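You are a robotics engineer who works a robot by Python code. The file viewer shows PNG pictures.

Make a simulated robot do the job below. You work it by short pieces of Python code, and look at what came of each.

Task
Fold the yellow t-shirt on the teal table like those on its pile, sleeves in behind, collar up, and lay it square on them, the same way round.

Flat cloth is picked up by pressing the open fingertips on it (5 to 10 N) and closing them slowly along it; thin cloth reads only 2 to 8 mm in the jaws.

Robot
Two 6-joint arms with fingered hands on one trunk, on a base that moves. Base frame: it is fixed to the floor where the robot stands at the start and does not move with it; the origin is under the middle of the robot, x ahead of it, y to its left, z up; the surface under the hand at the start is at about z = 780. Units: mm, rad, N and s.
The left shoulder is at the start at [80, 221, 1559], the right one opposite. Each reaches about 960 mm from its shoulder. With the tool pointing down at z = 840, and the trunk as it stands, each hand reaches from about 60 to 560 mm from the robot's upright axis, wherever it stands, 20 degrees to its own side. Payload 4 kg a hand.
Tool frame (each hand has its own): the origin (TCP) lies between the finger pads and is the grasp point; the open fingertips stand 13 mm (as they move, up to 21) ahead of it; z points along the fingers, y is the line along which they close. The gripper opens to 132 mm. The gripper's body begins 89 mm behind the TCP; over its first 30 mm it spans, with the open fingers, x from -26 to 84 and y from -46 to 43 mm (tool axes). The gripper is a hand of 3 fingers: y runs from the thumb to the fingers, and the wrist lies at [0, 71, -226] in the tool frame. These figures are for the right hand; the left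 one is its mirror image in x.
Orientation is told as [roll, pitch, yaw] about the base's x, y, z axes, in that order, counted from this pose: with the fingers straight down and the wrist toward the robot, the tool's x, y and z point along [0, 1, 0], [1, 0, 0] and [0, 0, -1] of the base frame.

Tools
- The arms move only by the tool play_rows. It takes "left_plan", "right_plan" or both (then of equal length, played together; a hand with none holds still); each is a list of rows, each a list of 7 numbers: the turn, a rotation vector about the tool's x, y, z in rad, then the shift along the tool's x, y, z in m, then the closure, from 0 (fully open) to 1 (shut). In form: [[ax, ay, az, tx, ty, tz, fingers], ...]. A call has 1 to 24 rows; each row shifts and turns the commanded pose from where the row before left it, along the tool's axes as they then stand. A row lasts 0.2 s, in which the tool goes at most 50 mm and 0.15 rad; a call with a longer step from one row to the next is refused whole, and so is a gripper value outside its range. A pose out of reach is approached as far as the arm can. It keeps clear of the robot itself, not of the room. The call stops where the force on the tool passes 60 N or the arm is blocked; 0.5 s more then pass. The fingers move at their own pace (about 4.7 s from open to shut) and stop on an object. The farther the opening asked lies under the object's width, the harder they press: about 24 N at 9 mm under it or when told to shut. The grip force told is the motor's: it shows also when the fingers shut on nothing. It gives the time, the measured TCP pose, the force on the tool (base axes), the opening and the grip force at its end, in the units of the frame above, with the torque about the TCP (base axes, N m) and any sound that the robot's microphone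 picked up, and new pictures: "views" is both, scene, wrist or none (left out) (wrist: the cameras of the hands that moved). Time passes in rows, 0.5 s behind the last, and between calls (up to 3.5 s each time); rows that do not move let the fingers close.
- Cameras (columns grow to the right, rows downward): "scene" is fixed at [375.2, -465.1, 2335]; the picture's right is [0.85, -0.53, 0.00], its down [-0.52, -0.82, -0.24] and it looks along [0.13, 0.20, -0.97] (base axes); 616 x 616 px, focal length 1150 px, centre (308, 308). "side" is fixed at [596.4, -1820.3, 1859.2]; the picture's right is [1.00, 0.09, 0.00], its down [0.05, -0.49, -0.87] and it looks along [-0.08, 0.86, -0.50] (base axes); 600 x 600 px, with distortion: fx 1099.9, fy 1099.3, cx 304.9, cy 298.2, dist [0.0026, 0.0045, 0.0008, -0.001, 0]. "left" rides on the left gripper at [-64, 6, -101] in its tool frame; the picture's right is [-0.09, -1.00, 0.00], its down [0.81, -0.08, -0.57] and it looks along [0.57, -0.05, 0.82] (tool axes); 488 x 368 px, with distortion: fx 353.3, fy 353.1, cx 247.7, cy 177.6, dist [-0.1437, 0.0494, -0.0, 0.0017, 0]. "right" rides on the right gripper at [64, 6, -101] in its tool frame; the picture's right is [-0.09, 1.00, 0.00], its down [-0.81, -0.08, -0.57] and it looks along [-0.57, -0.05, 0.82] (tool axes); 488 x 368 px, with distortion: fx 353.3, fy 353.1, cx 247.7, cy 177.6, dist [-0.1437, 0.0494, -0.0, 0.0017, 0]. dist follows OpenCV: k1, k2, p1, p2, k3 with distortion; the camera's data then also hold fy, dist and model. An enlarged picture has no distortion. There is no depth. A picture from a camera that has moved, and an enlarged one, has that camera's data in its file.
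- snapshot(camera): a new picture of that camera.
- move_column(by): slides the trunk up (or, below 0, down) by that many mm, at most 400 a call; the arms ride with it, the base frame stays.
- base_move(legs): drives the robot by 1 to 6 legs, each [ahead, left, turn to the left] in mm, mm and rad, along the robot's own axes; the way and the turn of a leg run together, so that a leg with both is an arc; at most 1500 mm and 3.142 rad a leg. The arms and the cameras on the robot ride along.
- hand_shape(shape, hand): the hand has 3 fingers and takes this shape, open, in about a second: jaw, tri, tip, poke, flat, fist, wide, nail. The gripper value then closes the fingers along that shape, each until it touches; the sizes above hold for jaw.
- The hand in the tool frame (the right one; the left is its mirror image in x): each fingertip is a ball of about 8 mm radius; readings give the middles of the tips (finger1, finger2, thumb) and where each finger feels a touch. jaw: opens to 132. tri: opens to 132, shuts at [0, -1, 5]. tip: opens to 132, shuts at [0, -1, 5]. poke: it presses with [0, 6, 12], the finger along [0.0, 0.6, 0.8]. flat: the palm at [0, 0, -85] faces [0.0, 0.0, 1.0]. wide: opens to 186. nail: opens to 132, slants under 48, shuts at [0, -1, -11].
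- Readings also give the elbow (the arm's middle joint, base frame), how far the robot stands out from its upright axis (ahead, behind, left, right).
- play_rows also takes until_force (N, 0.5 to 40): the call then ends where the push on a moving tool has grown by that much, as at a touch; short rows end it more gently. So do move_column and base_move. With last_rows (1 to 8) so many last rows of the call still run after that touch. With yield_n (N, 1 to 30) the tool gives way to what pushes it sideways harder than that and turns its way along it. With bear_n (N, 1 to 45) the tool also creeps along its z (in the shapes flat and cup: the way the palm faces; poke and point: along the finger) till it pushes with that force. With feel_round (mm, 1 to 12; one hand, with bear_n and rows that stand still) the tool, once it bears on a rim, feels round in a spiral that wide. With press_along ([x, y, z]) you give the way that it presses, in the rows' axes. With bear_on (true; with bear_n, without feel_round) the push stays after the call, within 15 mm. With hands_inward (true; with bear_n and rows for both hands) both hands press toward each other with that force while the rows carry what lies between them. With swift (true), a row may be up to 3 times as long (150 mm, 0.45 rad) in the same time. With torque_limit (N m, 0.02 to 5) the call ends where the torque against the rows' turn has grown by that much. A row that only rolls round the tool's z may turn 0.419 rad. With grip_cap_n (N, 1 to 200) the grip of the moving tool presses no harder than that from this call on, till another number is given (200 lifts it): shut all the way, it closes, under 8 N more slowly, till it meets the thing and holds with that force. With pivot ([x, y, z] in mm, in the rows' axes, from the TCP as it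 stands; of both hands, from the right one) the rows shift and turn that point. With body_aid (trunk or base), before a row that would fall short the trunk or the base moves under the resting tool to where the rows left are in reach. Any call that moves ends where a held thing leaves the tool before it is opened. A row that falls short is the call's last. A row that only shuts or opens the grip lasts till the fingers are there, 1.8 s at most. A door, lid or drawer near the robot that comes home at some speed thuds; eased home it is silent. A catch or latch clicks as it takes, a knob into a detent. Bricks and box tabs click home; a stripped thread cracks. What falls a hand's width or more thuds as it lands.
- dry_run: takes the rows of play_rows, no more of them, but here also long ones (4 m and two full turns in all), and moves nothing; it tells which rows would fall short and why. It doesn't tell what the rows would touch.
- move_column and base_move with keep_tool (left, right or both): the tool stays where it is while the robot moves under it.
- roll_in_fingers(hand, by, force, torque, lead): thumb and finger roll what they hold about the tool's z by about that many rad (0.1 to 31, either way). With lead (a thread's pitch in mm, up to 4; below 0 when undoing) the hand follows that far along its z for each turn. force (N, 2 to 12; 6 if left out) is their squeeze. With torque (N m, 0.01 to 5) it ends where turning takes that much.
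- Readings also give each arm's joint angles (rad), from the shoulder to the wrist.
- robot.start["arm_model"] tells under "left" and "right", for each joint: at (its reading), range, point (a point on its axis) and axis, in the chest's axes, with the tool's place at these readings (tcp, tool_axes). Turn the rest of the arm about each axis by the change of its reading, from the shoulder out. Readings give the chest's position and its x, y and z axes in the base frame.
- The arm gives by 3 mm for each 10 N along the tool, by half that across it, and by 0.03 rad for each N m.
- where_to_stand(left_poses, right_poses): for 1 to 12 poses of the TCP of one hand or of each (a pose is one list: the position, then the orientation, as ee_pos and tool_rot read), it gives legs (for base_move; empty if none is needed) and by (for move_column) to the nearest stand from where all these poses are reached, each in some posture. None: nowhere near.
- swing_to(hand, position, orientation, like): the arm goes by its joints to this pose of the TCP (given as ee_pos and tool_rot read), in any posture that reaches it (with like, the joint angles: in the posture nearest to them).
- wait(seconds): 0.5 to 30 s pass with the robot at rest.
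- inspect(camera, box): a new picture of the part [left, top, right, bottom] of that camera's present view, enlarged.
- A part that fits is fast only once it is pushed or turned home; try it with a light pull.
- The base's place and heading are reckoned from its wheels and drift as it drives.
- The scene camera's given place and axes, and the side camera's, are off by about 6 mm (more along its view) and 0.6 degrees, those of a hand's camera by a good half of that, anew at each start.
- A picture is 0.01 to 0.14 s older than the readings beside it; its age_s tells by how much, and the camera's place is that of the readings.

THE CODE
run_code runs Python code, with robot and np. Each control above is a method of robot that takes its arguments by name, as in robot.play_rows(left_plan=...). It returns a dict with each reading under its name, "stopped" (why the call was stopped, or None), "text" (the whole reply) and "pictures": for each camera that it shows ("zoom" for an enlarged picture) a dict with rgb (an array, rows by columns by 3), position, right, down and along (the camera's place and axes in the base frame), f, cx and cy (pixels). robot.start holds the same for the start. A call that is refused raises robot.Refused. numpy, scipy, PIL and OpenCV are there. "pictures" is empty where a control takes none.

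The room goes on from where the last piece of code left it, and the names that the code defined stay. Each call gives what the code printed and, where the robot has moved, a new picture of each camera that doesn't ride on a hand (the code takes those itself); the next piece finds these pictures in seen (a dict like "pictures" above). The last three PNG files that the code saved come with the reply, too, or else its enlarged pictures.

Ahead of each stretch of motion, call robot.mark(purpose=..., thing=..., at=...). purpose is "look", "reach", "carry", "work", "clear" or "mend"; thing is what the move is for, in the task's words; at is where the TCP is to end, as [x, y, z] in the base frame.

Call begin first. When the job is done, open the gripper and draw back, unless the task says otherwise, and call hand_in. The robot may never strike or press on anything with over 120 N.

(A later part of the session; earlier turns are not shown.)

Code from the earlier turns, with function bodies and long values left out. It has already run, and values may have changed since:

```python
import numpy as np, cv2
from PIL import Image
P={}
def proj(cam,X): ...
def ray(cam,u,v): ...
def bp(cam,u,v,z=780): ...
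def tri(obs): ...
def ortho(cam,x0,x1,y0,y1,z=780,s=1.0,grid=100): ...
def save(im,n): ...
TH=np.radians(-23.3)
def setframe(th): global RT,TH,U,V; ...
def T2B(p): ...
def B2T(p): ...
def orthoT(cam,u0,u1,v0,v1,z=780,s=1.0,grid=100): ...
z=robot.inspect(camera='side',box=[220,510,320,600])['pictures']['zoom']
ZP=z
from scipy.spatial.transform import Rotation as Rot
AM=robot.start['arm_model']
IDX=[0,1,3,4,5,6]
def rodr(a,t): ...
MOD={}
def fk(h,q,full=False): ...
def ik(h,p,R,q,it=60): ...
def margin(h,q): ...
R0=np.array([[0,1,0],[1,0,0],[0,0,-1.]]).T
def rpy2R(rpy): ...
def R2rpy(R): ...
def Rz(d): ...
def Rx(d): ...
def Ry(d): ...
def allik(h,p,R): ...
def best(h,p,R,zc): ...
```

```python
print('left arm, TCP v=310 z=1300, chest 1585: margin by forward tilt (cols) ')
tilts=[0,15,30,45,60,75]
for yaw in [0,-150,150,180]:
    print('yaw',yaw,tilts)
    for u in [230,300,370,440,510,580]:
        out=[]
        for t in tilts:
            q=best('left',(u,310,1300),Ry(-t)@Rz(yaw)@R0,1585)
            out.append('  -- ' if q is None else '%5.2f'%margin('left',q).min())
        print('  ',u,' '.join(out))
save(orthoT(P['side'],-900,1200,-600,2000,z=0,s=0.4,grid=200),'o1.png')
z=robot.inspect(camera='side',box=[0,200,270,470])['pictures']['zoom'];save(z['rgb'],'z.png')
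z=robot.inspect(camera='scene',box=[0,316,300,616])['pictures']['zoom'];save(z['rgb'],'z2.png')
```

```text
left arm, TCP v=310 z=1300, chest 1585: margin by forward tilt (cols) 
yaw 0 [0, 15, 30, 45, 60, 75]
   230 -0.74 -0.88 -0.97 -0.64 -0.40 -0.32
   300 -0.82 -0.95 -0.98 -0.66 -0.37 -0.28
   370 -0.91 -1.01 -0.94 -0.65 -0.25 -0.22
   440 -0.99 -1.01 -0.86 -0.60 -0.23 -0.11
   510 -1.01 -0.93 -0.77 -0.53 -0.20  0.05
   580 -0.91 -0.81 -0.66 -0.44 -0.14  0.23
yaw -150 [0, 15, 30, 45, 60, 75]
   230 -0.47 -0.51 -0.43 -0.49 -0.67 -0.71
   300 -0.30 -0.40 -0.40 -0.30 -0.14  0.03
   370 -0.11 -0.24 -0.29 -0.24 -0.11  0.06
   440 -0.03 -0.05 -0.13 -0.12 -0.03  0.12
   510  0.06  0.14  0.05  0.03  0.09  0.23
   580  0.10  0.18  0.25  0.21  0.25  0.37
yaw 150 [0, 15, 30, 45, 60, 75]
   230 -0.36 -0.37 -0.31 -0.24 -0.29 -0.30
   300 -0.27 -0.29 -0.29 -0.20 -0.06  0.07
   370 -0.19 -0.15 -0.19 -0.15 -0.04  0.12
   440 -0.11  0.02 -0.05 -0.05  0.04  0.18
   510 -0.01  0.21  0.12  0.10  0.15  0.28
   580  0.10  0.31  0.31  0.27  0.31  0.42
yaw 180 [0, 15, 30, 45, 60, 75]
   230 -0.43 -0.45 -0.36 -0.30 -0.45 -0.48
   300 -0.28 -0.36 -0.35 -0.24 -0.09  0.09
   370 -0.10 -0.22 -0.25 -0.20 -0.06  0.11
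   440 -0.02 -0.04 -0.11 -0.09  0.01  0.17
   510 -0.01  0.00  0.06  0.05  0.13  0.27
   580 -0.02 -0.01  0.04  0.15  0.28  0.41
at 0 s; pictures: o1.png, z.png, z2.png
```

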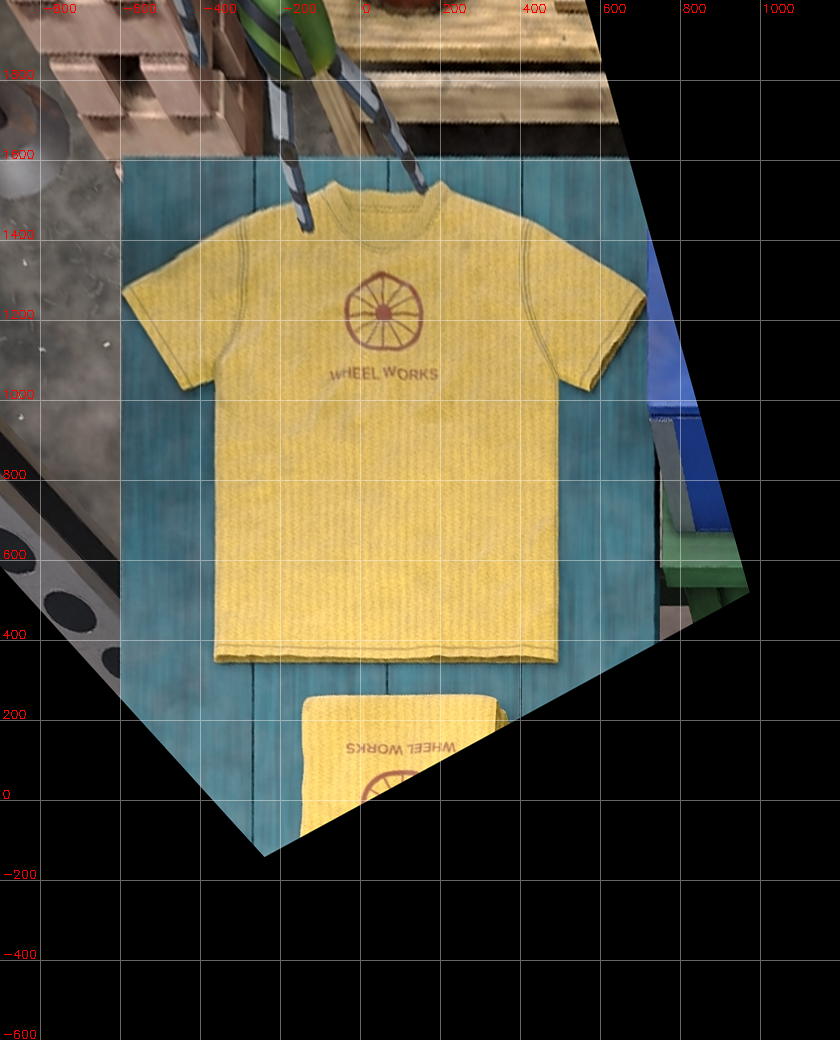

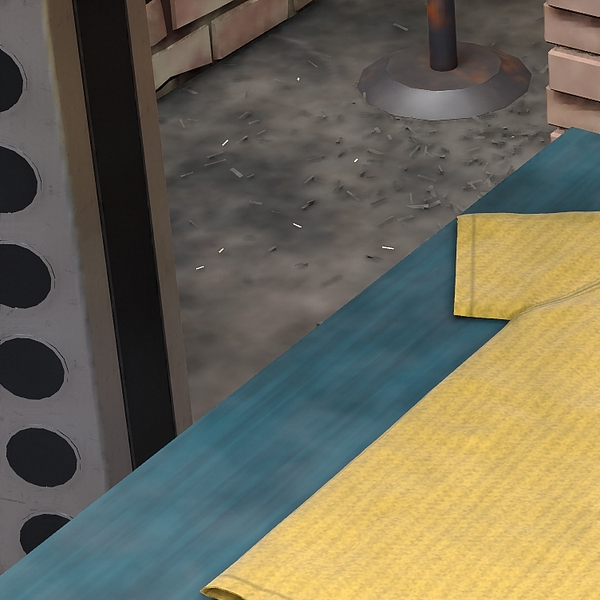

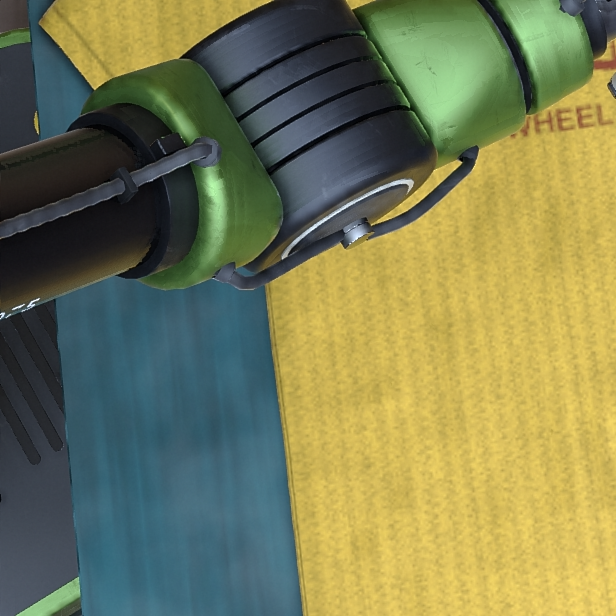

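```python
from scipy.spatial.transform import Slerp
from scipy.interpolate import PchipInterpolator
LAST=dict(robot.start)
def upd(r):
    for k,v in r.items():
        if k not in('pictures',): LAST[k]=v
    return r
def pose(h):   # table frame
    return B2T(LAST[h+'_ee_pos']), RT.T@rpy2R(LAST[h+'_tool_rot'])
def joints(h): return np.array(LAST[h+'_joint angles'])[IDX]
def chest_now():
    return B2T(LAST['chest position']), RT.T@Rot.from_matrix(np.array(LAST['chest axes']).T).as_matrix()
def chest_at(u,v,hd,z):
    R=Rz(hd);return np.array([u,v,z])+R@np.array([7.7,-3.5,0]),R
def ori(yaw,tilt=0,roll=0):
    # yaw about z (table frame); tilt>0: fingers point toward +u ; roll>0: fingers point toward +v
    return Rx(roll)@Ry(-tilt)@Rz(yaw)@R0
def spline(keys,n,ease=True,ts=None):
    # keys rows: u,v,z,yaw,tilt,roll
    K=np.array(keys,float)
    if ts is None: ts=np.linspace(0,1,len(K))
    s=np.arange(1,n+1)/n
    if ease:
        w=np.minimum(1,np.minimum(np.arange(1,n+1),np.arange(n,0,-1))/3.0);s=np.cumsum(w)/w.sum()
    f=PchipInterpolator(ts,K,axis=0)
    return [(k[:3],ori(*k[3:6])) for k in f(s)]
def check(h,path,chest=None,q=None,verbose=False):
    c,Rc=chest if chest is not None else chest_now()
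    q=joints(h) if q is None else q
    ms=[];Q=[]
    for p,R in path:
        q2,e=ik(h,Rc.T@(p-c),Rc.T@R,q)
        m=margin(h,q2)
        ms.append((m.min() if e<2e-3 else -9,int(m.argmin()),np.abs(q2-q).max()));q=q2;Q.append(q)
        if verbose: print(np.round(p),np.round(q,2),round(ms[-1][0],2))
    i=int(np.argmin([m[0] for m in ms]))
    print(h,'min margin %.2f (joint %d,row %d) maxstep %.2f end q'%(ms[i][0],ms[i][1],i,max(m[2] for m in ms)),np.round(q,2))
    return q
def rows(h,path,grip,start=None):
    p,R=pose(h) if start is None else start
    g=np.broadcast_to(grip,(len(path),));out=[]
    for (p2,R2),gg in zip(path,g):
        out.append([*map(float,Rot.from_matrix(R.T@R2).as_rotvec()),*map(float,R.T@(p2-p)/1000),float(gg)]);p,R=p2,R2
    return out
def steps(rw):
    a=np.array(rw);return round(np.linalg.norm(a[:,:3],axis=1).max(),3),round(np.linalg.norm(a[:,3:6],axis=1).max()*1000,1)
def show():
    for h in['left','right']:
        p,R=pose(h)
        print(h,'uvz',np.round(p,1),'y',np.round(R[:,1],2),'z',np.round(R[:,2],2),'F',np.round(B2T(LAST[h+'_contact_force']),1),'gap',LAST[h+'_finger_gap'],'gf',LAST[h+'_finger_force'],'q',np.round(joints(h),2))
    b=LAST['robot x, y, heading'];print('t',LAST['t'],'base',np.round(B2T([b[0],b[1],0])[:2],1),round(np.degrees(b[2]-TH),2),'chest z',LAST['chest position'][2],'stopped',LAST.get('stopped'))
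show()
# column front from the side view, and wall foot
for px in [(85,400),(68,250),(50,100)]:
    d=ray(P['side'],*px);t=(60-P['side']['position'][1])/d[1];print('col',np.round(P['side']['position']+t*d))
for px in [(75,240),(120,212),(170,185)]: print('wall',np.round(B2T(bp(P['side'],*px,0))))
# feasibility of the turn-over from S1
for zc in [1330,1380,1430]:
    q=best('left',(702,305,797),ori(180),zc);print('pick',zc,None if q is None else (np.round(q,2),np.round(margin('left',q),2)))
for u,z,zc in [(485,1300,1585),(500,1300,1585),(520,1300,1585)]:
  for yaw,t in [(150,15),(160,15),(165,15),(160,10),(160,30),(170,45),(170,60)]:
    q=best('left',(u,310,z),ori(yaw,t),zc);print(u,z,yaw,t,np.round(q,2),round(margin('left',q).min(),2))
```

```text
left uvz [537.9 179.4 977.9] y [ 0.92  0.4  -0.  ] z [-0.  0. -1.] F [0. 0. 0.] gap 131.9 gf 0.1 q [-0.45  0.77  0.59  0.31 -1.99  0.48]
right uvz [638.9  33.7 942.3] y [ 0.92  0.4  -0.  ] z [-0. -0. -1.] F [0. 0. 0.] gap 131.9 gf 0.1 q [ 0.    0.68  0.65  0.   -2.02  0.  ]
t 0.0 base [-2.9  1.2] 23.19 chest z 1558.4 stopped None
col [-51.  60. 506.]
col [-49.  60. 866.]
col [ -49.   60. 1175.]
wall [-1264.  1397.     0.]
wall [-1265.  1677.     0.]
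wall [-1243.  1989.    -0.]
pick 1330 (array([ 0.15,  0.5 ,  1.19,  0.11, -1.  ,  2.96]), array([1.72, 1.65, 1.15, 2.75, 1.01, 0.04]))
pick 1380 (array([ 0.15,  0.51,  1.02,  0.13, -0.85,  2.94]), array([1.72, 1.65, 0.99, 2.74, 1.16, 0.06]))
pick 1430 (array([ 0.15,  0.56,  0.79,  0.15, -0.67,  2.9 ]), array([1.72, 1.6 , 0.76, 2.71, 1.34, 0.1 ]))
485 1300 150 15 [ 0.41  0.19  2.42 -2.5   1.82 -0.55] 0.14
485 1300 160 15 [ 0.38  0.17  2.45 -2.62  1.76 -0.42] 0.12
485 1300 165 15 [ 0.36  0.16  2.46 -2.68  1.74 -0.36] 0.1
485 1300 160 10 [ 0.36  0.23  2.41 -2.64  1.85 -0.39] 0.15
485 1300 160 30 [ 0.45 -0.03  2.54 -2.51  1.43 -0.57] 0.03
485 1300 170 45 [ 0.47 -0.27  2.55 -2.42  0.98 -0.65] 0.01
485 1300 170 60 [ 0.52 -0.42  2.47 -1.93  0.68 -1.15] 0.09
500 1300 150 15 [ 0.39  0.22  2.38 -2.51  1.8  -0.55] 0.18
500 1300 160 15 [ 0.36  0.2   2.41 -2.63  1.74 -0.42] 0.16
500 1300 165 15 [ 0.35  0.19  2.42 -2.7   1.72 -0.35] 0.15
500 1300 160 10 [ 0.34  0.26  2.36 -2.66  1.83 -0.39] 0.17
500 1300 160 30 [ 0.42  0.    2.5  -2.53  1.42 -0.57] 0.07
500 1300 170 45 [ 0.44 -0.23  2.52 -2.45  0.97 -0.63] 0.04
500 1300 170 60 [ 0.49 -0.38  2.45 -1.98  0.65 -1.11] 0.12
520 1300 150 15 [ 0.37  0.25  2.32 -2.53  1.77 -0.55] 0.23
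520 1300 160 15 [ 0.34  0.23  2.35  0.49 -1.72  2.72] 0.21
520 1300 165 15 [ 0.32  0.23  2.36  0.43 -1.7   2.79] 0.2
520 1300 160 10 [ 0.32  0.29  2.31  0.47 -1.81  2.75] 0.2
520 1300 160 30 [ 0.39  0.04  2.45 -2.55  1.4  -0.56] 0.12
520 1300 170 45 [ 0.41 -0.17  2.48 -2.49  0.96 -0.6 ] 0.09
520 1300 170 60 [ 0.45 -0.33  2.41 -2.04  0.63 -1.06] 0.16
at 0 s; pictures: none, as the robot has not moved
```

```python
Z1=robot.inspect(camera='right',box=[90,298,230,368])['pictures']['zoom'];save(Z1['rgb'],'z.png');print({k:(v if k!='rgb' else v.shape) for k,v in Z1.items()})
Z2=robot.inspect(camera='side',box=[40,330,310,600])['pictures']['zoom']
Z3=robot.inspect(camera='side',box=[120,420,300,600])['pictures']['zoom']
Z4=robot.inspect(camera='side',box=[270,280,450,460])['pictures']['zoom']
a=orthoT(Z3,460,700,-620,-480,z=783,s=4,grid=20);b=orthoT(Z4,450,690,-30,180,z=783,s=4,grid=20)
save(np.vstack([a,b]),'o1.png')
```

```text
{'position': array([ 606.2, -157.5, 1042.8]), 'right': array([ 1.  , -0.09, -0.  ]), 'down': array([-0.08, -0.81,  0.58]), 'along': array([-0.06, -0.57, -0.82]), 'f': 1139.3, 'cx': 546.3, 'cy': -312.2, 'age_s': 0.033, 'rgb': (372, 488, 3)}
at 0 s; pictures: z.png, o1.png
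```

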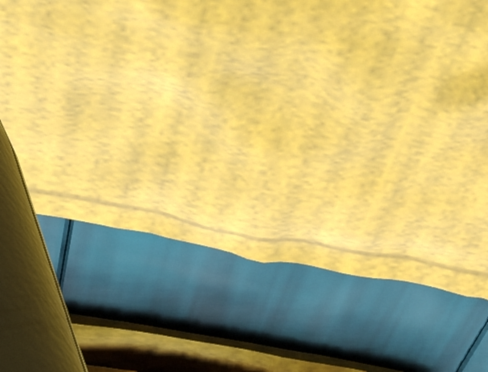

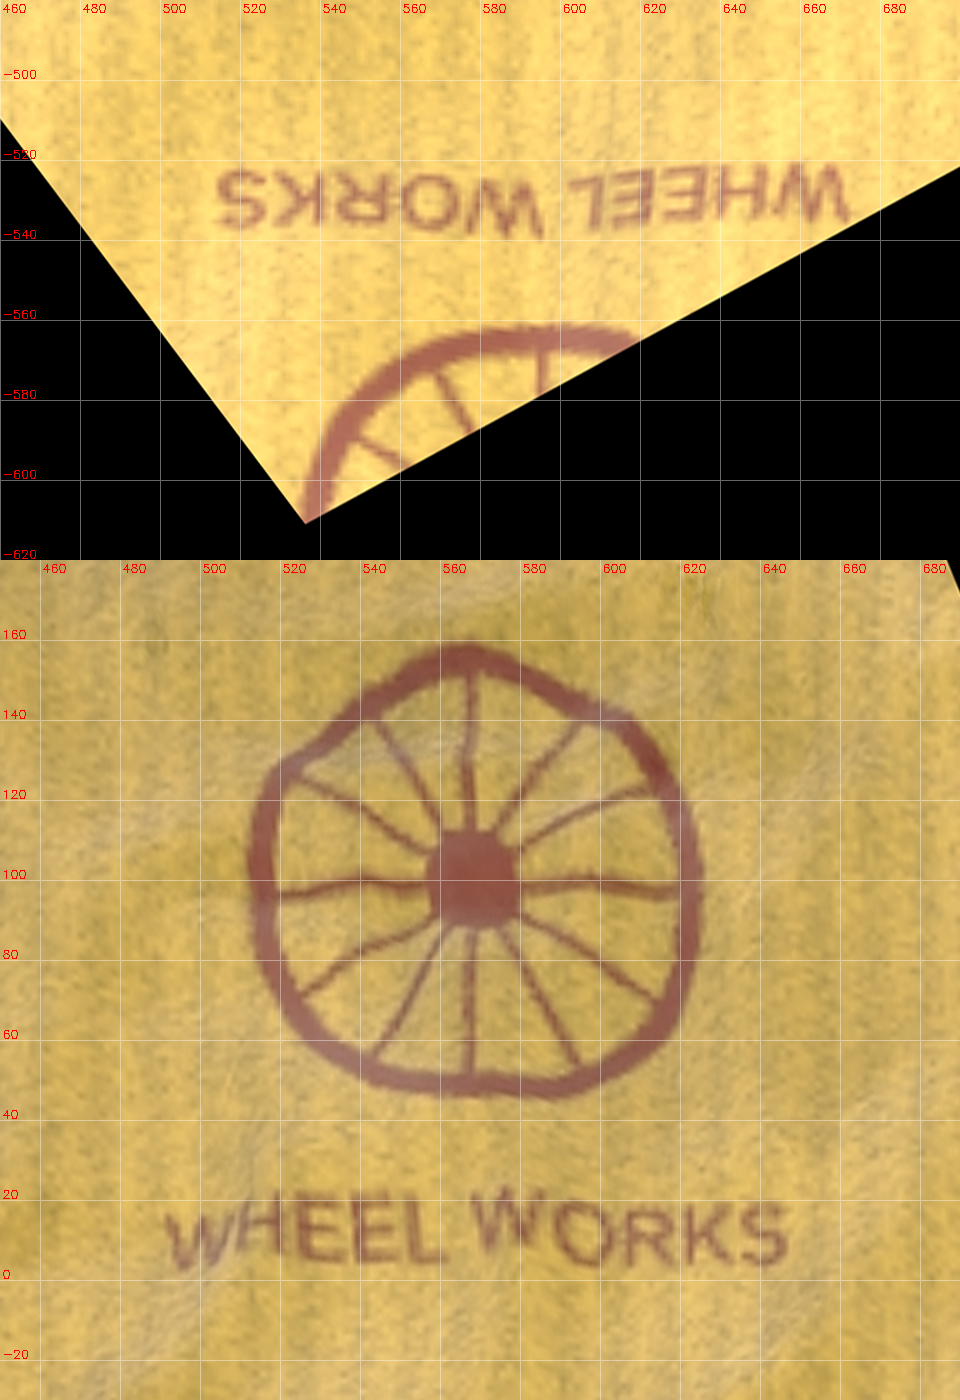

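```python
for px in [(75,322),(200,338),(340,359)]: print('pile foot',np.round(B2T(bp(Z1,*px,783))))
for px in [(62,290),(68,220),(460,368),(486,322)]: print('groove',np.round(B2T(bp(Z1,*px,780))))
for px in [(100,222),(220,250),(400,281)]: print('hem',np.round(B2T(bp(Z1,*px,786))))
for h in [810,820,830]:
    print(h,[np.round(B2T(bp(ZP,*px,h))[:2]) for px in [(0,226),(250,322),(500,447),(365,598)]],[np.round(B2T(bp(P['side'],*px,h))[:2]) for px in [(133,518),(105,546),(47,598)]])
a=orthoT(P['left'],250,750,150,400,z=783,s=2,grid=50);b=orthoT(P['right'],400,900,-500,100,z=783,s=2,grid=50)
save(a,'o1.png');save(b,'o2.png')
```

```text
pile foot [ 579. -485.  783.]
pile foot [ 635. -482.  783.]
pile foot [ 702. -482.  783.]
groove [ 570. -463.  780.]
groove [ 568. -404.  780.]
groove [ 760. -480.  780.]
groove [ 760. -432.  780.]
hem [ 582. -390.  786.]
hem [ 632. -396.  786.]
hem [ 711. -397.  786.]
810 [array([ 611., -478.]), array([ 677., -477.]), array([ 746., -485.]), array([ 742., -538.])] [array([ 474., -494.]), array([ 475., -559.]), array([ 469., -674.])]
820 [array([ 617., -487.]), array([ 683., -486.]), array([ 751., -494.]), array([ 747., -547.])] [array([ 482., -503.]), array([ 483., -568.]), array([ 477., -681.])]
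830 [array([ 623., -496.]), array([ 689., -496.]), array([ 756., -503.]), array([ 752., -556.])] [array([ 490., -512.]), array([ 490., -576.]), array([ 485., -688.])]
at 0 s; pictures: o1.png, o2.png
```

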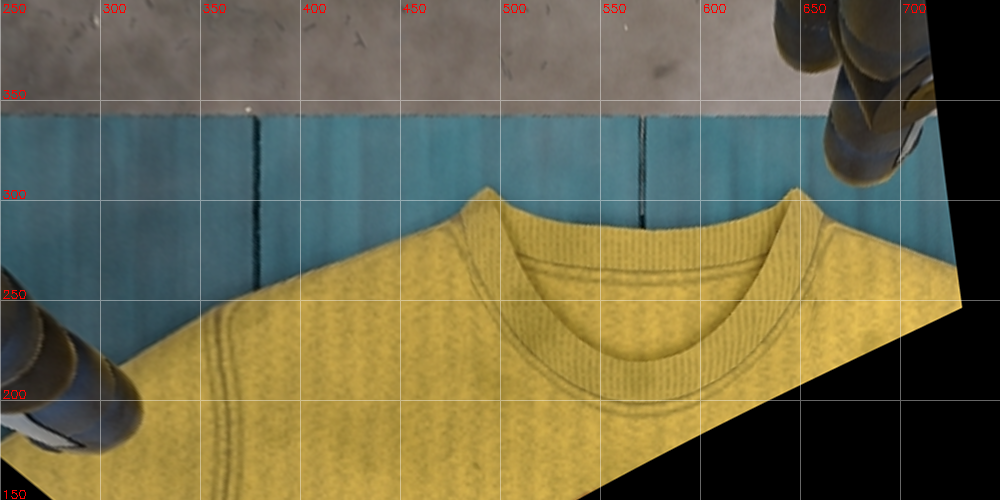

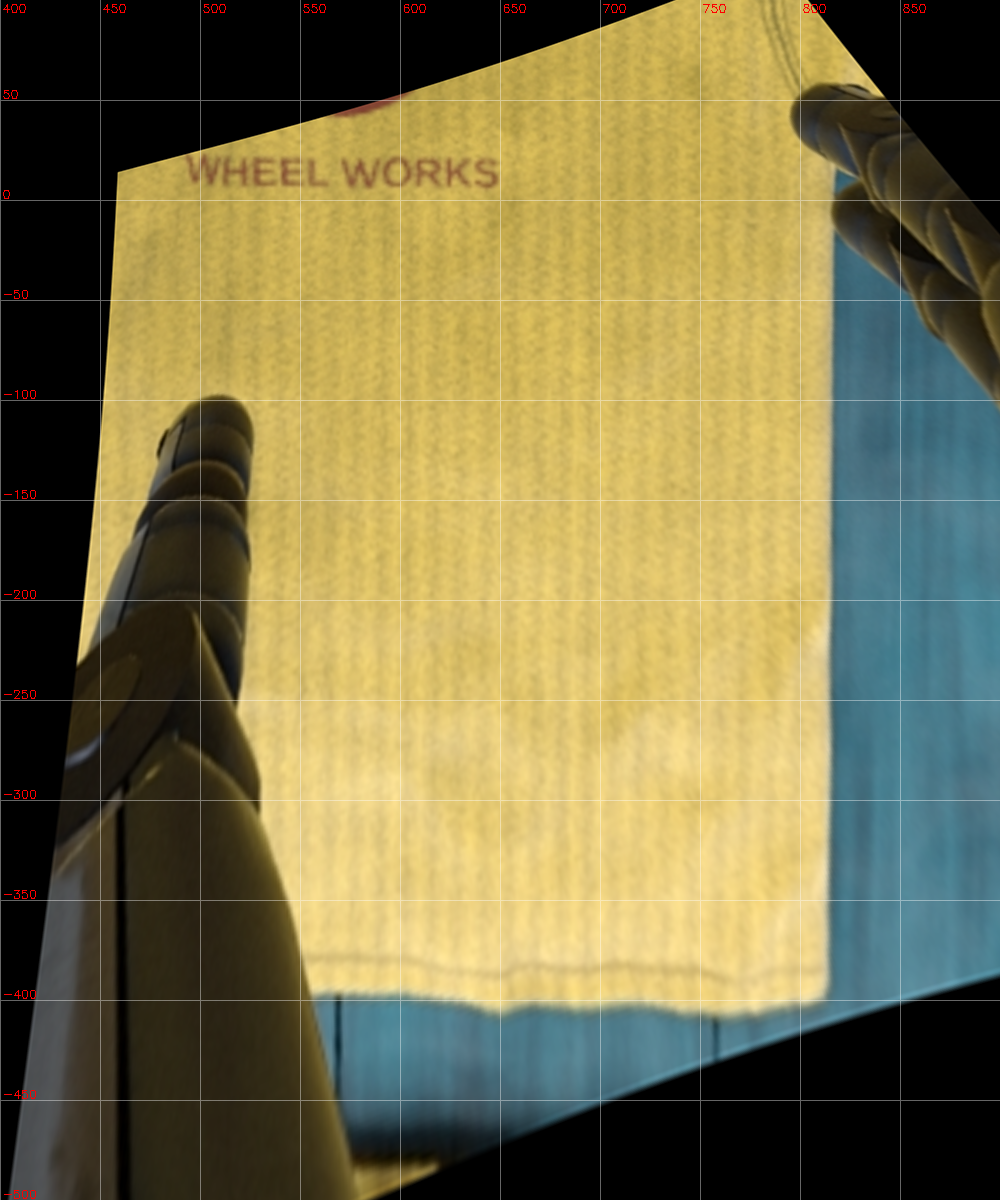

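```python
def easeS(n,k=3.0):
    w=np.minimum(1,np.minimum(np.arange(1,n+1),np.arange(n,0,-1))/k);return np.cumsum(w)/w.sum()
def jpath(h,q1,n,q0=None,chest=None):
    c,Rc=chest if chest is not None else chest_now()
    q0=joints(h) if q0 is None else q0
    out=[]
    for s in easeS(n):
        p,R=fk(h,q0+(q1-q0)*s);out.append((c+Rc@p,Rc@R))
    return out
def solve(h,p,R,seed,chest=None):
    c,Rc=chest if chest is not None else chest_now()
    q,e=ik(h,Rc.T@(np.array(p,float)-c),Rc.T@R,seed,it=150)
    assert e<2e-3,(h,e)
    return q
HD=-np.degrees(TH)
qL=solve('left',B2T([620,305,1020]),ori(HD+115),[0.1,0.6,1.0,0.6,-1.6,2.0])
qR=solve('right',B2T([620,-310,1020]),ori(HD-115),[0.1,0.6,1.0,-0.6,-1.6,-2.0])
print(qL,margin('left',qL),qR,margin('right',qR))
pL=jpath('left',qL,18);pR=jpath('right',qR,18)
for a,b in zip(pL,pR): print(np.round(T2B(a[0])),np.round(a[1][:,2],2),np.round(T2B(b[0])),np.round(b[1][:,2],2))
rL=rows('left',pL,np.linspace(0.02,0.35,18));rR=rows('right',pR,np.linspace(0.02,0.35,18))
print(steps(rL),steps(rR))
print(robot.dry_run(left_plan=rL,right_plan=rR)['text'])
```

```text
[ 0.28  0.42  1.3   0.69 -1.59  1.79] [1.58 1.57 1.26 2.17 0.42 1.22] [ 0.29  0.42  1.3   0.69 -1.59 -4.51] [ 1.58  1.58  1.26  2.17  0.41 -1.5 ]
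[567. -40. 980.] [ 0.01  0.01 -1.  ] [ 600. -212.  945.] [-0.01  0.07 -1.  ]
[578. -26. 979.] [ 0.02  0.03 -1.  ] [ 605. -195.  948.] [-0.05  0.22 -0.98]
[592.  -3. 979.] [ 0.04  0.05 -1.  ] [ 608. -172.  959.] [-0.13  0.4  -0.91]
[605.  20. 979.] [ 0.05  0.07 -1.  ] [ 607. -153.  974.] [-0.22  0.55 -0.81]
[616.  43. 980.] [ 0.05  0.09 -0.99] [ 601. -140.  992.] [-0.33  0.64 -0.7 ]
[625.  67. 981.] [ 0.05  0.11 -0.99] [ 590. -134. 1011.] [-0.45  0.68 -0.59]
[632.  92. 983.] [ 0.05  0.13 -0.99] [ 577. -135. 1027.] [-0.56  0.66 -0.49]
[637. 116. 985.] [ 0.04  0.14 -0.99] [ 562. -142. 1039.] [-0.67  0.61 -0.43]
[640. 139. 987.] [ 0.03  0.14 -0.99] [ 548. -155. 1046.] [-0.75  0.51 -0.41]
[642. 163. 990.] [ 0.02  0.14 -0.99] [ 536. -172. 1048.] [-0.81  0.4  -0.44]
[642. 186. 993.] [ 0.01  0.13 -0.99] [ 529. -192. 1045.] [-0.82  0.28 -0.5 ]
[641. 208. 996.] [-0.    0.12 -0.99] [ 528. -215. 1039.] [-0.79  0.17 -0.59]
[ 639.  229. 1000.] [-0.01  0.11 -0.99] [ 534. -237. 1030.] [-0.71  0.07 -0.7 ]
[ 636.  249. 1004.] [-0.02  0.09 -1.  ] [ 547. -259. 1021.] [-0.58  0.01 -0.81]
[ 631.  269. 1009.] [-0.02  0.06 -1.  ] [ 566. -279. 1016.] [-0.42 -0.03 -0.91]
[ 626.  287. 1014.] [-0.01  0.03 -1.  ] [ 591. -296. 1015.] [-0.22 -0.03 -0.98]
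[ 622.  299. 1018.] [-0.    0.01 -1.  ] [ 610. -306. 1017.] [-0.07 -0.01 -1.  ]
[ 620.  305. 1020.] [ 0.  0. -1.] [ 620. -310. 1020.] [ 0.  0. -1.]
(np.float64(0.128), np.float64(26.6)) (np.float64(0.294), np.float64(30.5))
right hand would fall short: row 1, 12, 13, 14, 15, 16, 17, 18 (row 1: joint 5 at its end (1 is at the shoulder); short by 6.0 mm and 0.052 rad; another posture of the arm reaches the last pose; with body_aid the robot looks for a place from which the rows are in reach)
left fingertips at the last pose, as now bent (base frame): [[598.0, 378.0, 1016.0], [576.0, 368.0, 1016.0], [650.0, 238.0, 1017.0]]
right fingertips at the last pose, as now bent (base frame): [[598.0, -382.0, 1016.0], [576.0, -371.0, 1016.0], [650.0, -241.0, 1017.0]]
at 0 s; pictures: scene, side
```

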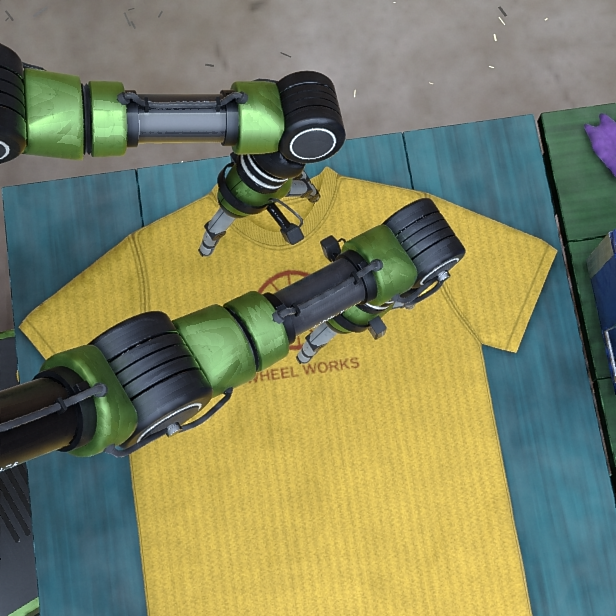

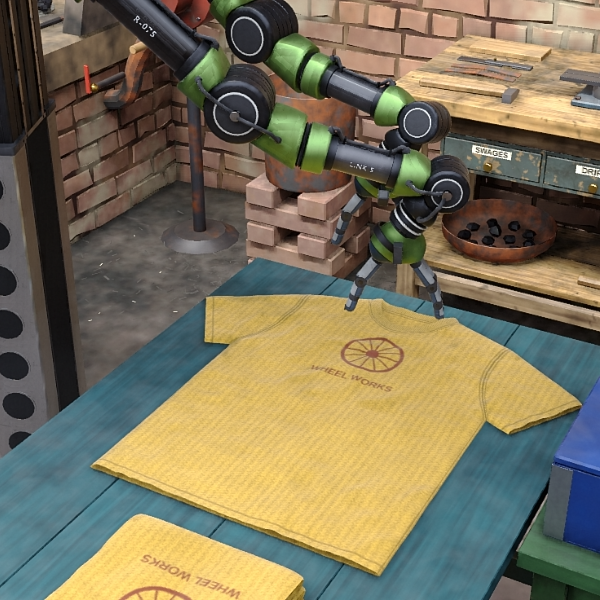

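```python
qR=solve('right',B2T([620,-310,1020]),ori(HD-115),qL)
def jpath2(h,q1,n):
    c,Rc=chest_now();q0=joints(h);out=[]
    for s in easeS(n):
        q=q0+(q1-q0)*s;q[4]=q0[4]+(q1[4]-q0[4])*(1-(1-s)**2.0)+0.05*min(1,s*40)*(1-s)
        p,R=fk(h,q);out.append((c+Rc@p,Rc@R))
    return out
pL=jpath2('left',qL,18);pR=jpath2('right',qR,18)
rL=rows('left',pL,np.linspace(0.02,0.35,18));rR=rows('right',pR,np.linspace(0.02,0.35,18))
print(steps(rL),steps(rR),[round(p[0][2]) for p in pR])
d=robot.dry_run(left_plan=rL,right_plan=rR);print(d['text'],d.keys())
if 'fall short' not in d['text'] or 'no ' in d['text'][:20]:
    robot.mark(purpose='reach',thing='yellow t-shirt, at shoulder and hem',at=T2B([435,248,795]).tolist())
    r=upd(robot.play_rows(left_plan=rL,right_plan=rR,views='wrist'))
    print(r['text']);show()
    PA=r['pictures']
    save(np.hstack([cv2.resize(PA[k]['rgb'],None,fx=1.6,fy=1.6,interpolation=cv2.INTER_CUBIC) for k in['left','right']]),'w.png')
```

```text
(np.float64(0.137), np.float64(28.5)) (np.float64(0.141), np.float64(16.5)) [941, 941, 943, 946, 950, 954, 959, 964, 969, 974, 980, 985, 991, 998, 1004, 1012, 1017, 1020]
every row is in reach
left fingertips at the last pose, as now bent (base frame): [[598.0, 378.0, 1016.0], [576.0, 368.0, 1016.0], [650.0, 238.0, 1017.0]]
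right fingertips at the last pose, as now bent (base frame): [[597.0, -382.0, 1017.0], [576.0, -371.0, 1017.0], [650.0, -241.0, 1018.0]] dict_keys(['stopped', 'text', 'every row is in reach', 'left fingertips at the last pose, as now bent (base frame)', 'right fingertips at the last pose, as now bent (base frame)', 'pictures'])
t: 5.0
left_ee_pos: [618.2, 306.1, 1021.0]
left_tool_rot: [0.0, -0.004, 2.007]
left_contact_force: [0.2, -0.6, 0.0]
left_wrist_torque: [0.1, 0.02, 0.01]
left_finger_gap: 86.0
left_finger_force: 0.0
left_shape: jaw
left_fingertips: [[-11.5, 51.0, 4.9], [12.9, 51.4, 4.5], [-0.1, -52.4, 4.1]]
left_joint angles: [0.286, 0.407, 0.0, 1.332, 0.688, -1.602, 1.791]
left_elbow: [256.0, 273.0, 1229.0]
right_ee_pos: [617.7, -309.5, 1021.5]
right_tool_rot: [0.003, 0.0, -2.007]
right_contact_force: [0.1, 0.3, -0.2]
right_wrist_torque: [-0.04, 0.01, -0.01]
right_finger_gap: 85.7
right_finger_force: 0.0
right_shape: jaw
right_fingertips: [[12.9, 50.7, 5.3], [-11.9, 51.6, 4.4], [0.7, -52.0, 4.6]]
right_joint angles: [0.293, 0.405, 0.0, 1.335, 0.691, -1.606, 1.784]
right_elbow: [255.0, -274.0, 1229.0]
left joints allow a turn about the tool's z of: [0.698, -1.047]
right joints allow a turn about the tool's z of: [1.047, -0.698]
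trunk travel left (down, up): [-811.0, 29.0]
robot x, y, heading: [-2.2, 2.3, -0.002]
stands out: [700.0, 290.0, 430.0, 440.0]
chest position: [4.5, 0.0, 1558.4]
chest axes: [[1.0, 0.0, -0.0029], [0.0, 1.0, 0.0], [0.0029, 0.0, 1.0]]
left uvz [ 446.7  525.7 1021. ] y [-0.75  0.67  0.  ] z [-0.  0. -1.] F [ 0.4 -0.5  0. ] gap 86.0 gf 0.0 q [ 0.29  0.41  1.33  0.69 -1.6   1.79]
right uvz [ 689.7  -39.9 1021.5] y [-0.03 -1.    0.  ] z [ 0. -0. -1.] F [-0.   0.3 -0.2] gap 85.7 gf 0.0 q [ 0.29  0.4   1.34  0.69 -1.61  1.78]
t 5.0 base [-2.9  1.2] 23.19 chest z 1558.4 stopped None
at 5 s; pictures: scene, side, w.png
```

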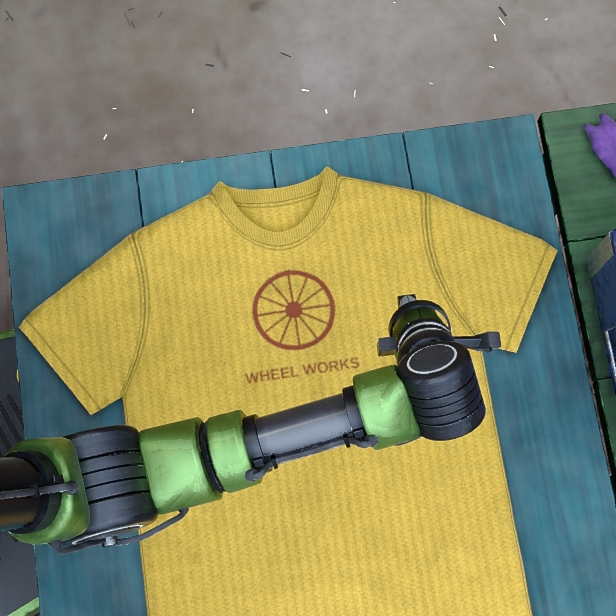

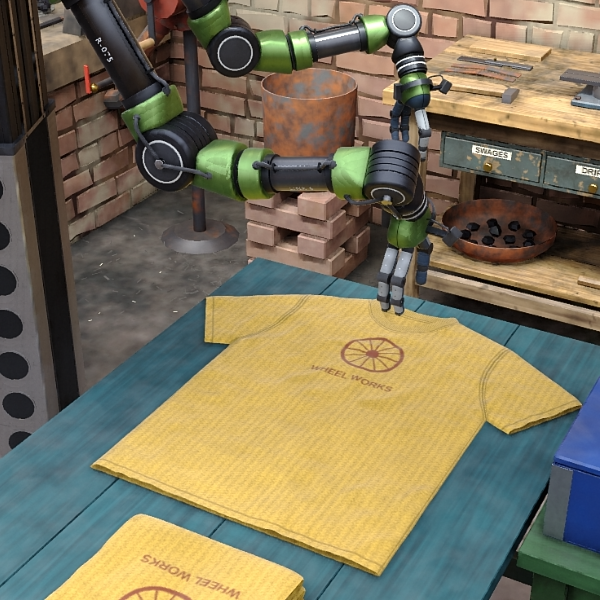

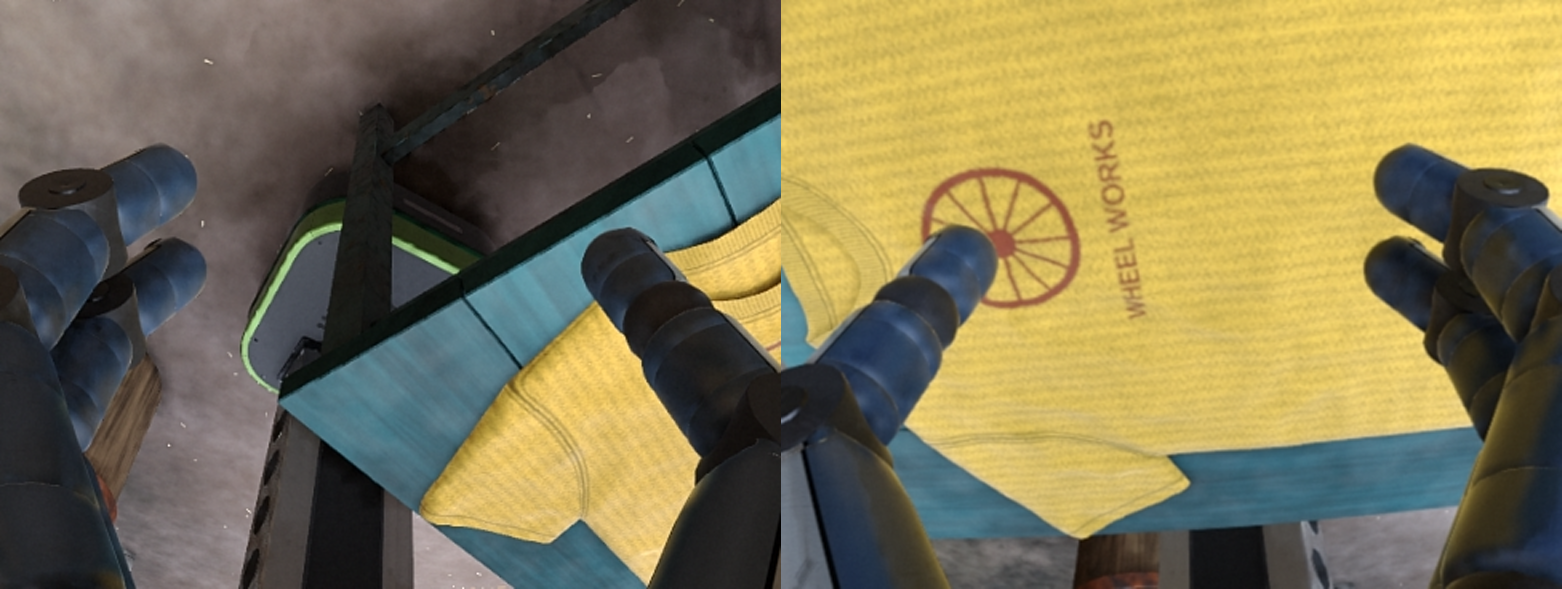

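```python
cl=PA['left'];cr=PA['right']
save(orthoT(cl,-1500,700,-700,1100,z=0,s=0.5,grid=200),'o1.png')
for n,px in [('stump foot',(160,375)),('stump foot2',(140,345)),('stump foot3',(160,400)),('leg',(362,110)),('leg',(380,103)),('leg',(392,120))]:
    print(n,np.round(B2T(bp(cl,px[0]/1.6,px[1]/1.6,0))))
for px in [(1078-781,545),(1160-781,545),(1075-781,585)]:
    print('ray right',[np.round(B2T(bp(cr,px[0]/1.6,px[1]/1.6,z))) for z in (0,200,400,600)])
for px in [(245,370),(300,235),(330,222),(400,235),(270,392)]:
    print('base rim',[np.round(bp(cl,px[0]/1.6,px[1]/1.6,z)) for z in (200,250,300)])
z=robot.inspect(camera='left',box=[0,168,266,368])['pictures']['zoom'];save(cv2.resize(z['rgb'],None,fx=2,fy=2),'z.png')
PS=dict(seen)
save(orthoT(seen['scene'],100,1050,-400,400,z=784,s=1.1),'o2.png')
```

```text
stump foot [-712.   88.    0.]
stump foot2 [-668.  195.    0.]
stump foot3 [-795.   22.    0.]
leg [215. 331.   0.]
leg [253. 321.   0.]
leg [251. 278.   0.]
ray right [array([-1161.,   566.,     0.]), array([-820.,  457.,  200.]), array([-479.,  347.,  400.]), array([-138.,  238.,  600.])]
ray right [array([-1191.,   259.,     0.]), array([-844.,  204.,  200.]), array([-498.,  150.,  400.]), array([-151.,   95.,  600.])]
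ray right [array([-1475.,   656.,     0.]), array([-1078.,   530.,   200.]), array([-681.,  405.,  400.]), array([-283.,  280.,  600.])]
base rim [array([-266.,  190.,  200.]), array([-215.,  198.,  250.]), array([-164.,  206.,  300.])]
base rim [array([119., 227., 200.]), array([149., 233., 250.]), array([179., 239., 300.])]
base rim [array([173., 191., 200.]), array([200., 199., 250.]), array([227., 207., 300.])]
base rim [array([214.,  64., 200.]), array([239.,  79., 250.]), array([264.,  94., 300.])]
base rim [array([-303.,  113.,  200.]), array([-250.,  125.,  250.]), array([-197.,  137.,  300.])]
at 5 s; pictures: o1.png, z.png, o2.png
```

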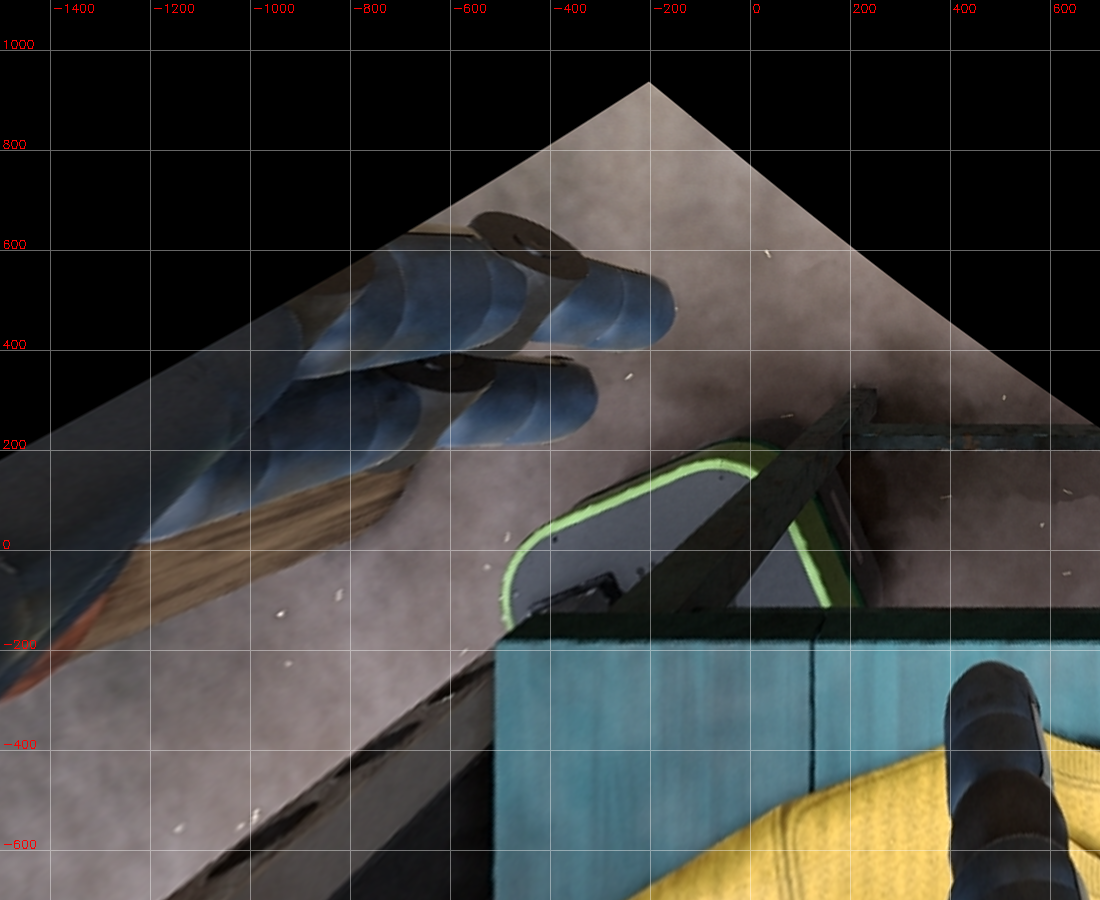

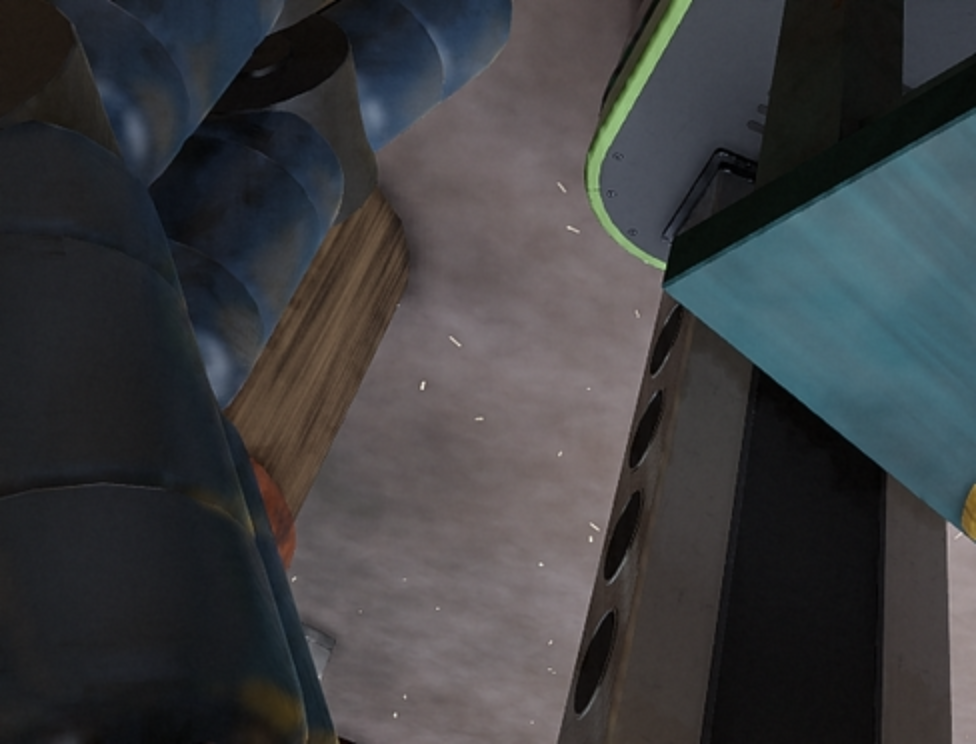

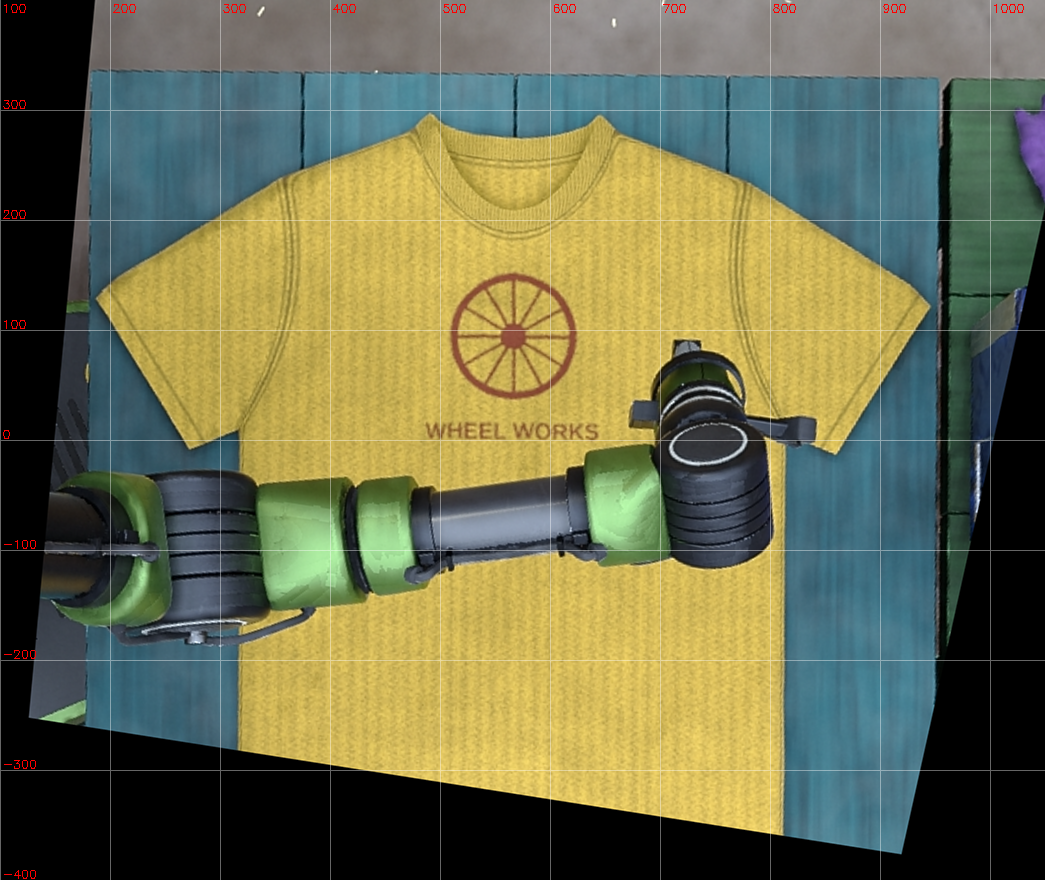

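```python
def base_now():
    b=LAST['robot x, y, heading'];return B2T([b[0],b[1],0])[:2],np.degrees(b[2]-TH)
def leg_to(u,v,hd):
    p,h=base_now();d=Rz(-h)[:2,:2]@(np.array([u,v])-p);th=np.radians(hd-h)
    d=Rz(-np.degrees(th)/2)[:2,:2]@d/np.sinc(th/2/np.pi)
    return [float(d[0]),float(d[1]),float(th)]
lg=leg_to(-262,-66,0);print(lg)
robot.mark(purpose='reach',thing='yellow t-shirt, at shoulder and hem',at=T2B([435,248,795]).tolist())
r=upd(robot.base_move(legs=[lg]));print(r['text'][-500:]);show()
```

```text
[-269.12990929585675, -13.904342890139622, -0.40466171571467885]
nger_gap: 85.7
right_finger_force: 0.1
right_shape: jaw
right_fingertips: [[12.9, 50.7, 5.3], [-11.9, 51.6, 4.4], [0.7, -52.0, 4.6]]
right_joint angles: [0.293, 0.407, 0.0, 1.332, 0.689, -1.604, 1.784]
right_elbow: [-138.0, -311.0, 1229.0]
trunk travel left (down, up): [-811.0, 29.0]
robot x, y, heading: [-261.7, 39.7, -0.418]
stands out: [700.0, 290.0, 430.0, 440.0]
chest position: [-254.8, 40.3, 1558.4]
chest axes: [[0.9145, -0.4045, -0.0041], [0.4045, 0.9145, -0.0001], [0.0038, -0.0015, 1.0]]
left uvz [ 366.7  236.  1020.1] y [-0.41  0.91  0.  ] z [-0.  0. -1.] F [ 0.1 -0.3  0.1] gap 86.0 gf 0.1 q [ 0.29  0.41  1.33  0.69 -1.6   1.79]
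right uvz [ 360.1 -379.2 1020.7] y [-0.43 -0.9   0.  ] z [ 0. -0. -1.] F [-0.5  0.2  0.1] gap 85.7 gf 0.1 q [ 0.29  0.41  1.33  0.69 -1.6   1.78]
t 7.8 base [-256.1  -67.1] -0.65 chest z 1558.4 stopped None
at 8 s; pictures: scene, side
```

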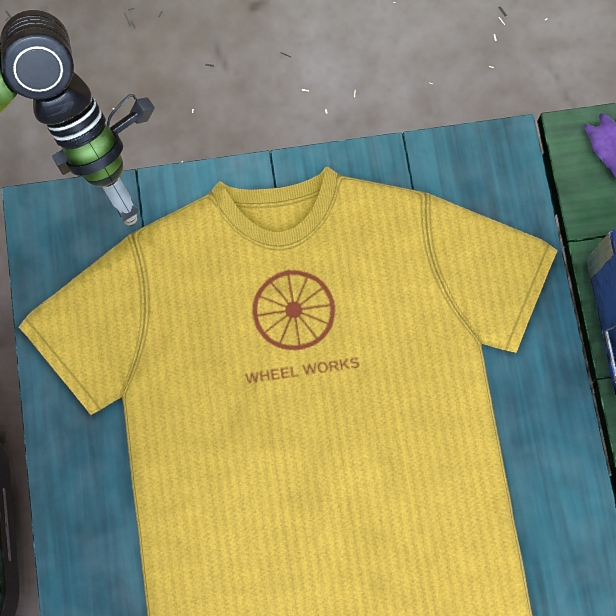

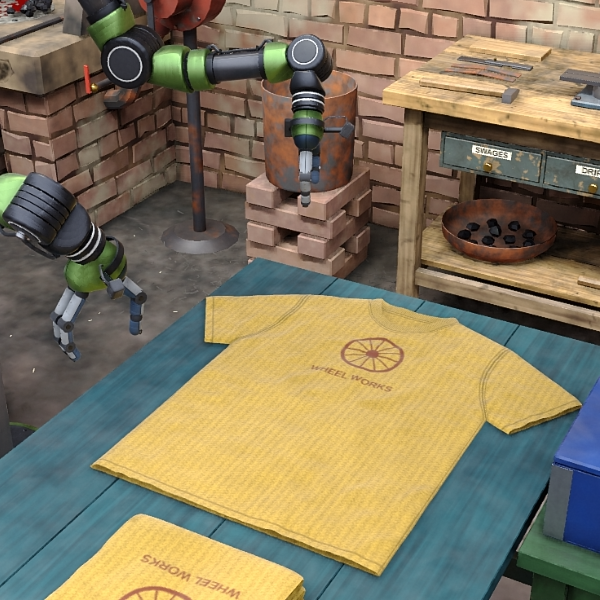

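```python
def wrist(r,n='w.png',fx=1.6):
    global PW
    PW=r['pictures']
    save(np.hstack([cv2.resize(PW[k]['rgb'],None,fx=fx,fy=fx,interpolation=cv2.INTER_CUBIC) for k in['left','right'] if k in PW]),n)
def go(pL,pR,gL,gR=None,dry=True,**kw):
    gR=gL if gR is None else gR
    a={}
    if pL is not None: a['left_plan']=rows('left',pL,gL)
    if pR is not None: a['right_plan']=rows('right',pR,gR)
    if dry:
        d=robot.dry_run(**a)
        if 'every row is in reach' not in d['text']:
            print('NOT RUN',d['text']);return None
    r=upd(robot.play_rows(**a,**kw));show();return r
r=upd(robot.move_column(by=-135));show()
pl,pr=pose('left')[0],pose('right')[0]
pL=spline([[*pl,114.4,0,0],[435,247,835,176,0,0]],11)
pR=spline([[*pr,-115.6,0,0],[435,-374,835,-176,0,0]],11)
check('left',pL);check('right',pR)
r=go(pL,pR,np.linspace(0.37,0.55,11),views='wrist')
if r:
    wrist(r);print(LAST['left_fingertips'],LAST['right_fingertips'])
    save(np.vstack([orthoT(PW['left'],330,560,130,330,z=784,s=3,grid=20),orthoT(PW['right'],330,560,-460,-260,z=784,s=3,grid=20)]),'o1.png')
```

```text
left uvz [365.7 235.9 886.3] y [-0.41  0.91  0.  ] z [-0.  0. -1.] F [-0.5 -0.1 -0.2] gap 86.0 gf 0.0 q [ 0.29  0.41  1.33  0.69 -1.6   1.79]
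right uvz [ 359.1 -379.4  887.4] y [-0.43 -0.9  -0.  ] z [ 0. -0. -1.] F [-0.2  0.6  0.2] gap 85.7 gf 0.0 q [ 0.29  0.41  1.34  0.69 -1.61  1.79]
t 9.9 base [-256.  -67.] -0.65 chest z 1422.7 stopped None
left min margin 0.18 (joint 5,row 10) maxstep 0.14 end q [ 0.18  0.48  1.07  0.2  -0.87  2.82]
right min margin 0.18 (joint 5,row 10) maxstep 0.14 end q [ 0.16  0.49  1.04  0.2  -0.86  2.82]
left uvz [435.4 246.8 834.9] y [-1.    0.07  0.  ] z [-0. -0. -1.] F [-0.8 -0.9  0.1] gap 59.4 gf 0.1 q [ 0.19  0.47  1.09  0.21 -0.88  2.82]
right uvz [ 435.1 -373.9  834.5] y [-1.   -0.07  0.  ] z [-0.  0. -1.] F [-0.7  0.4 -0.1] gap 59.4 gf 0.0 q [ 0.16  0.48  1.07  0.2  -0.87  2.82]
t 12.6 base [-256.  -67.] -0.65 chest z 1423.0 stopped None
[[-12.3, 38.3, 4.8], [12.1, 37.6, 4.9], [0.3, -37.8, 4.6]] [[12.0, 39.0, 4.9], [-12.4, 37.9, 4.8], [-0.4, -38.1, 4.4]]
at 13 s; pictures: scene, side, w.png, o1.png
```

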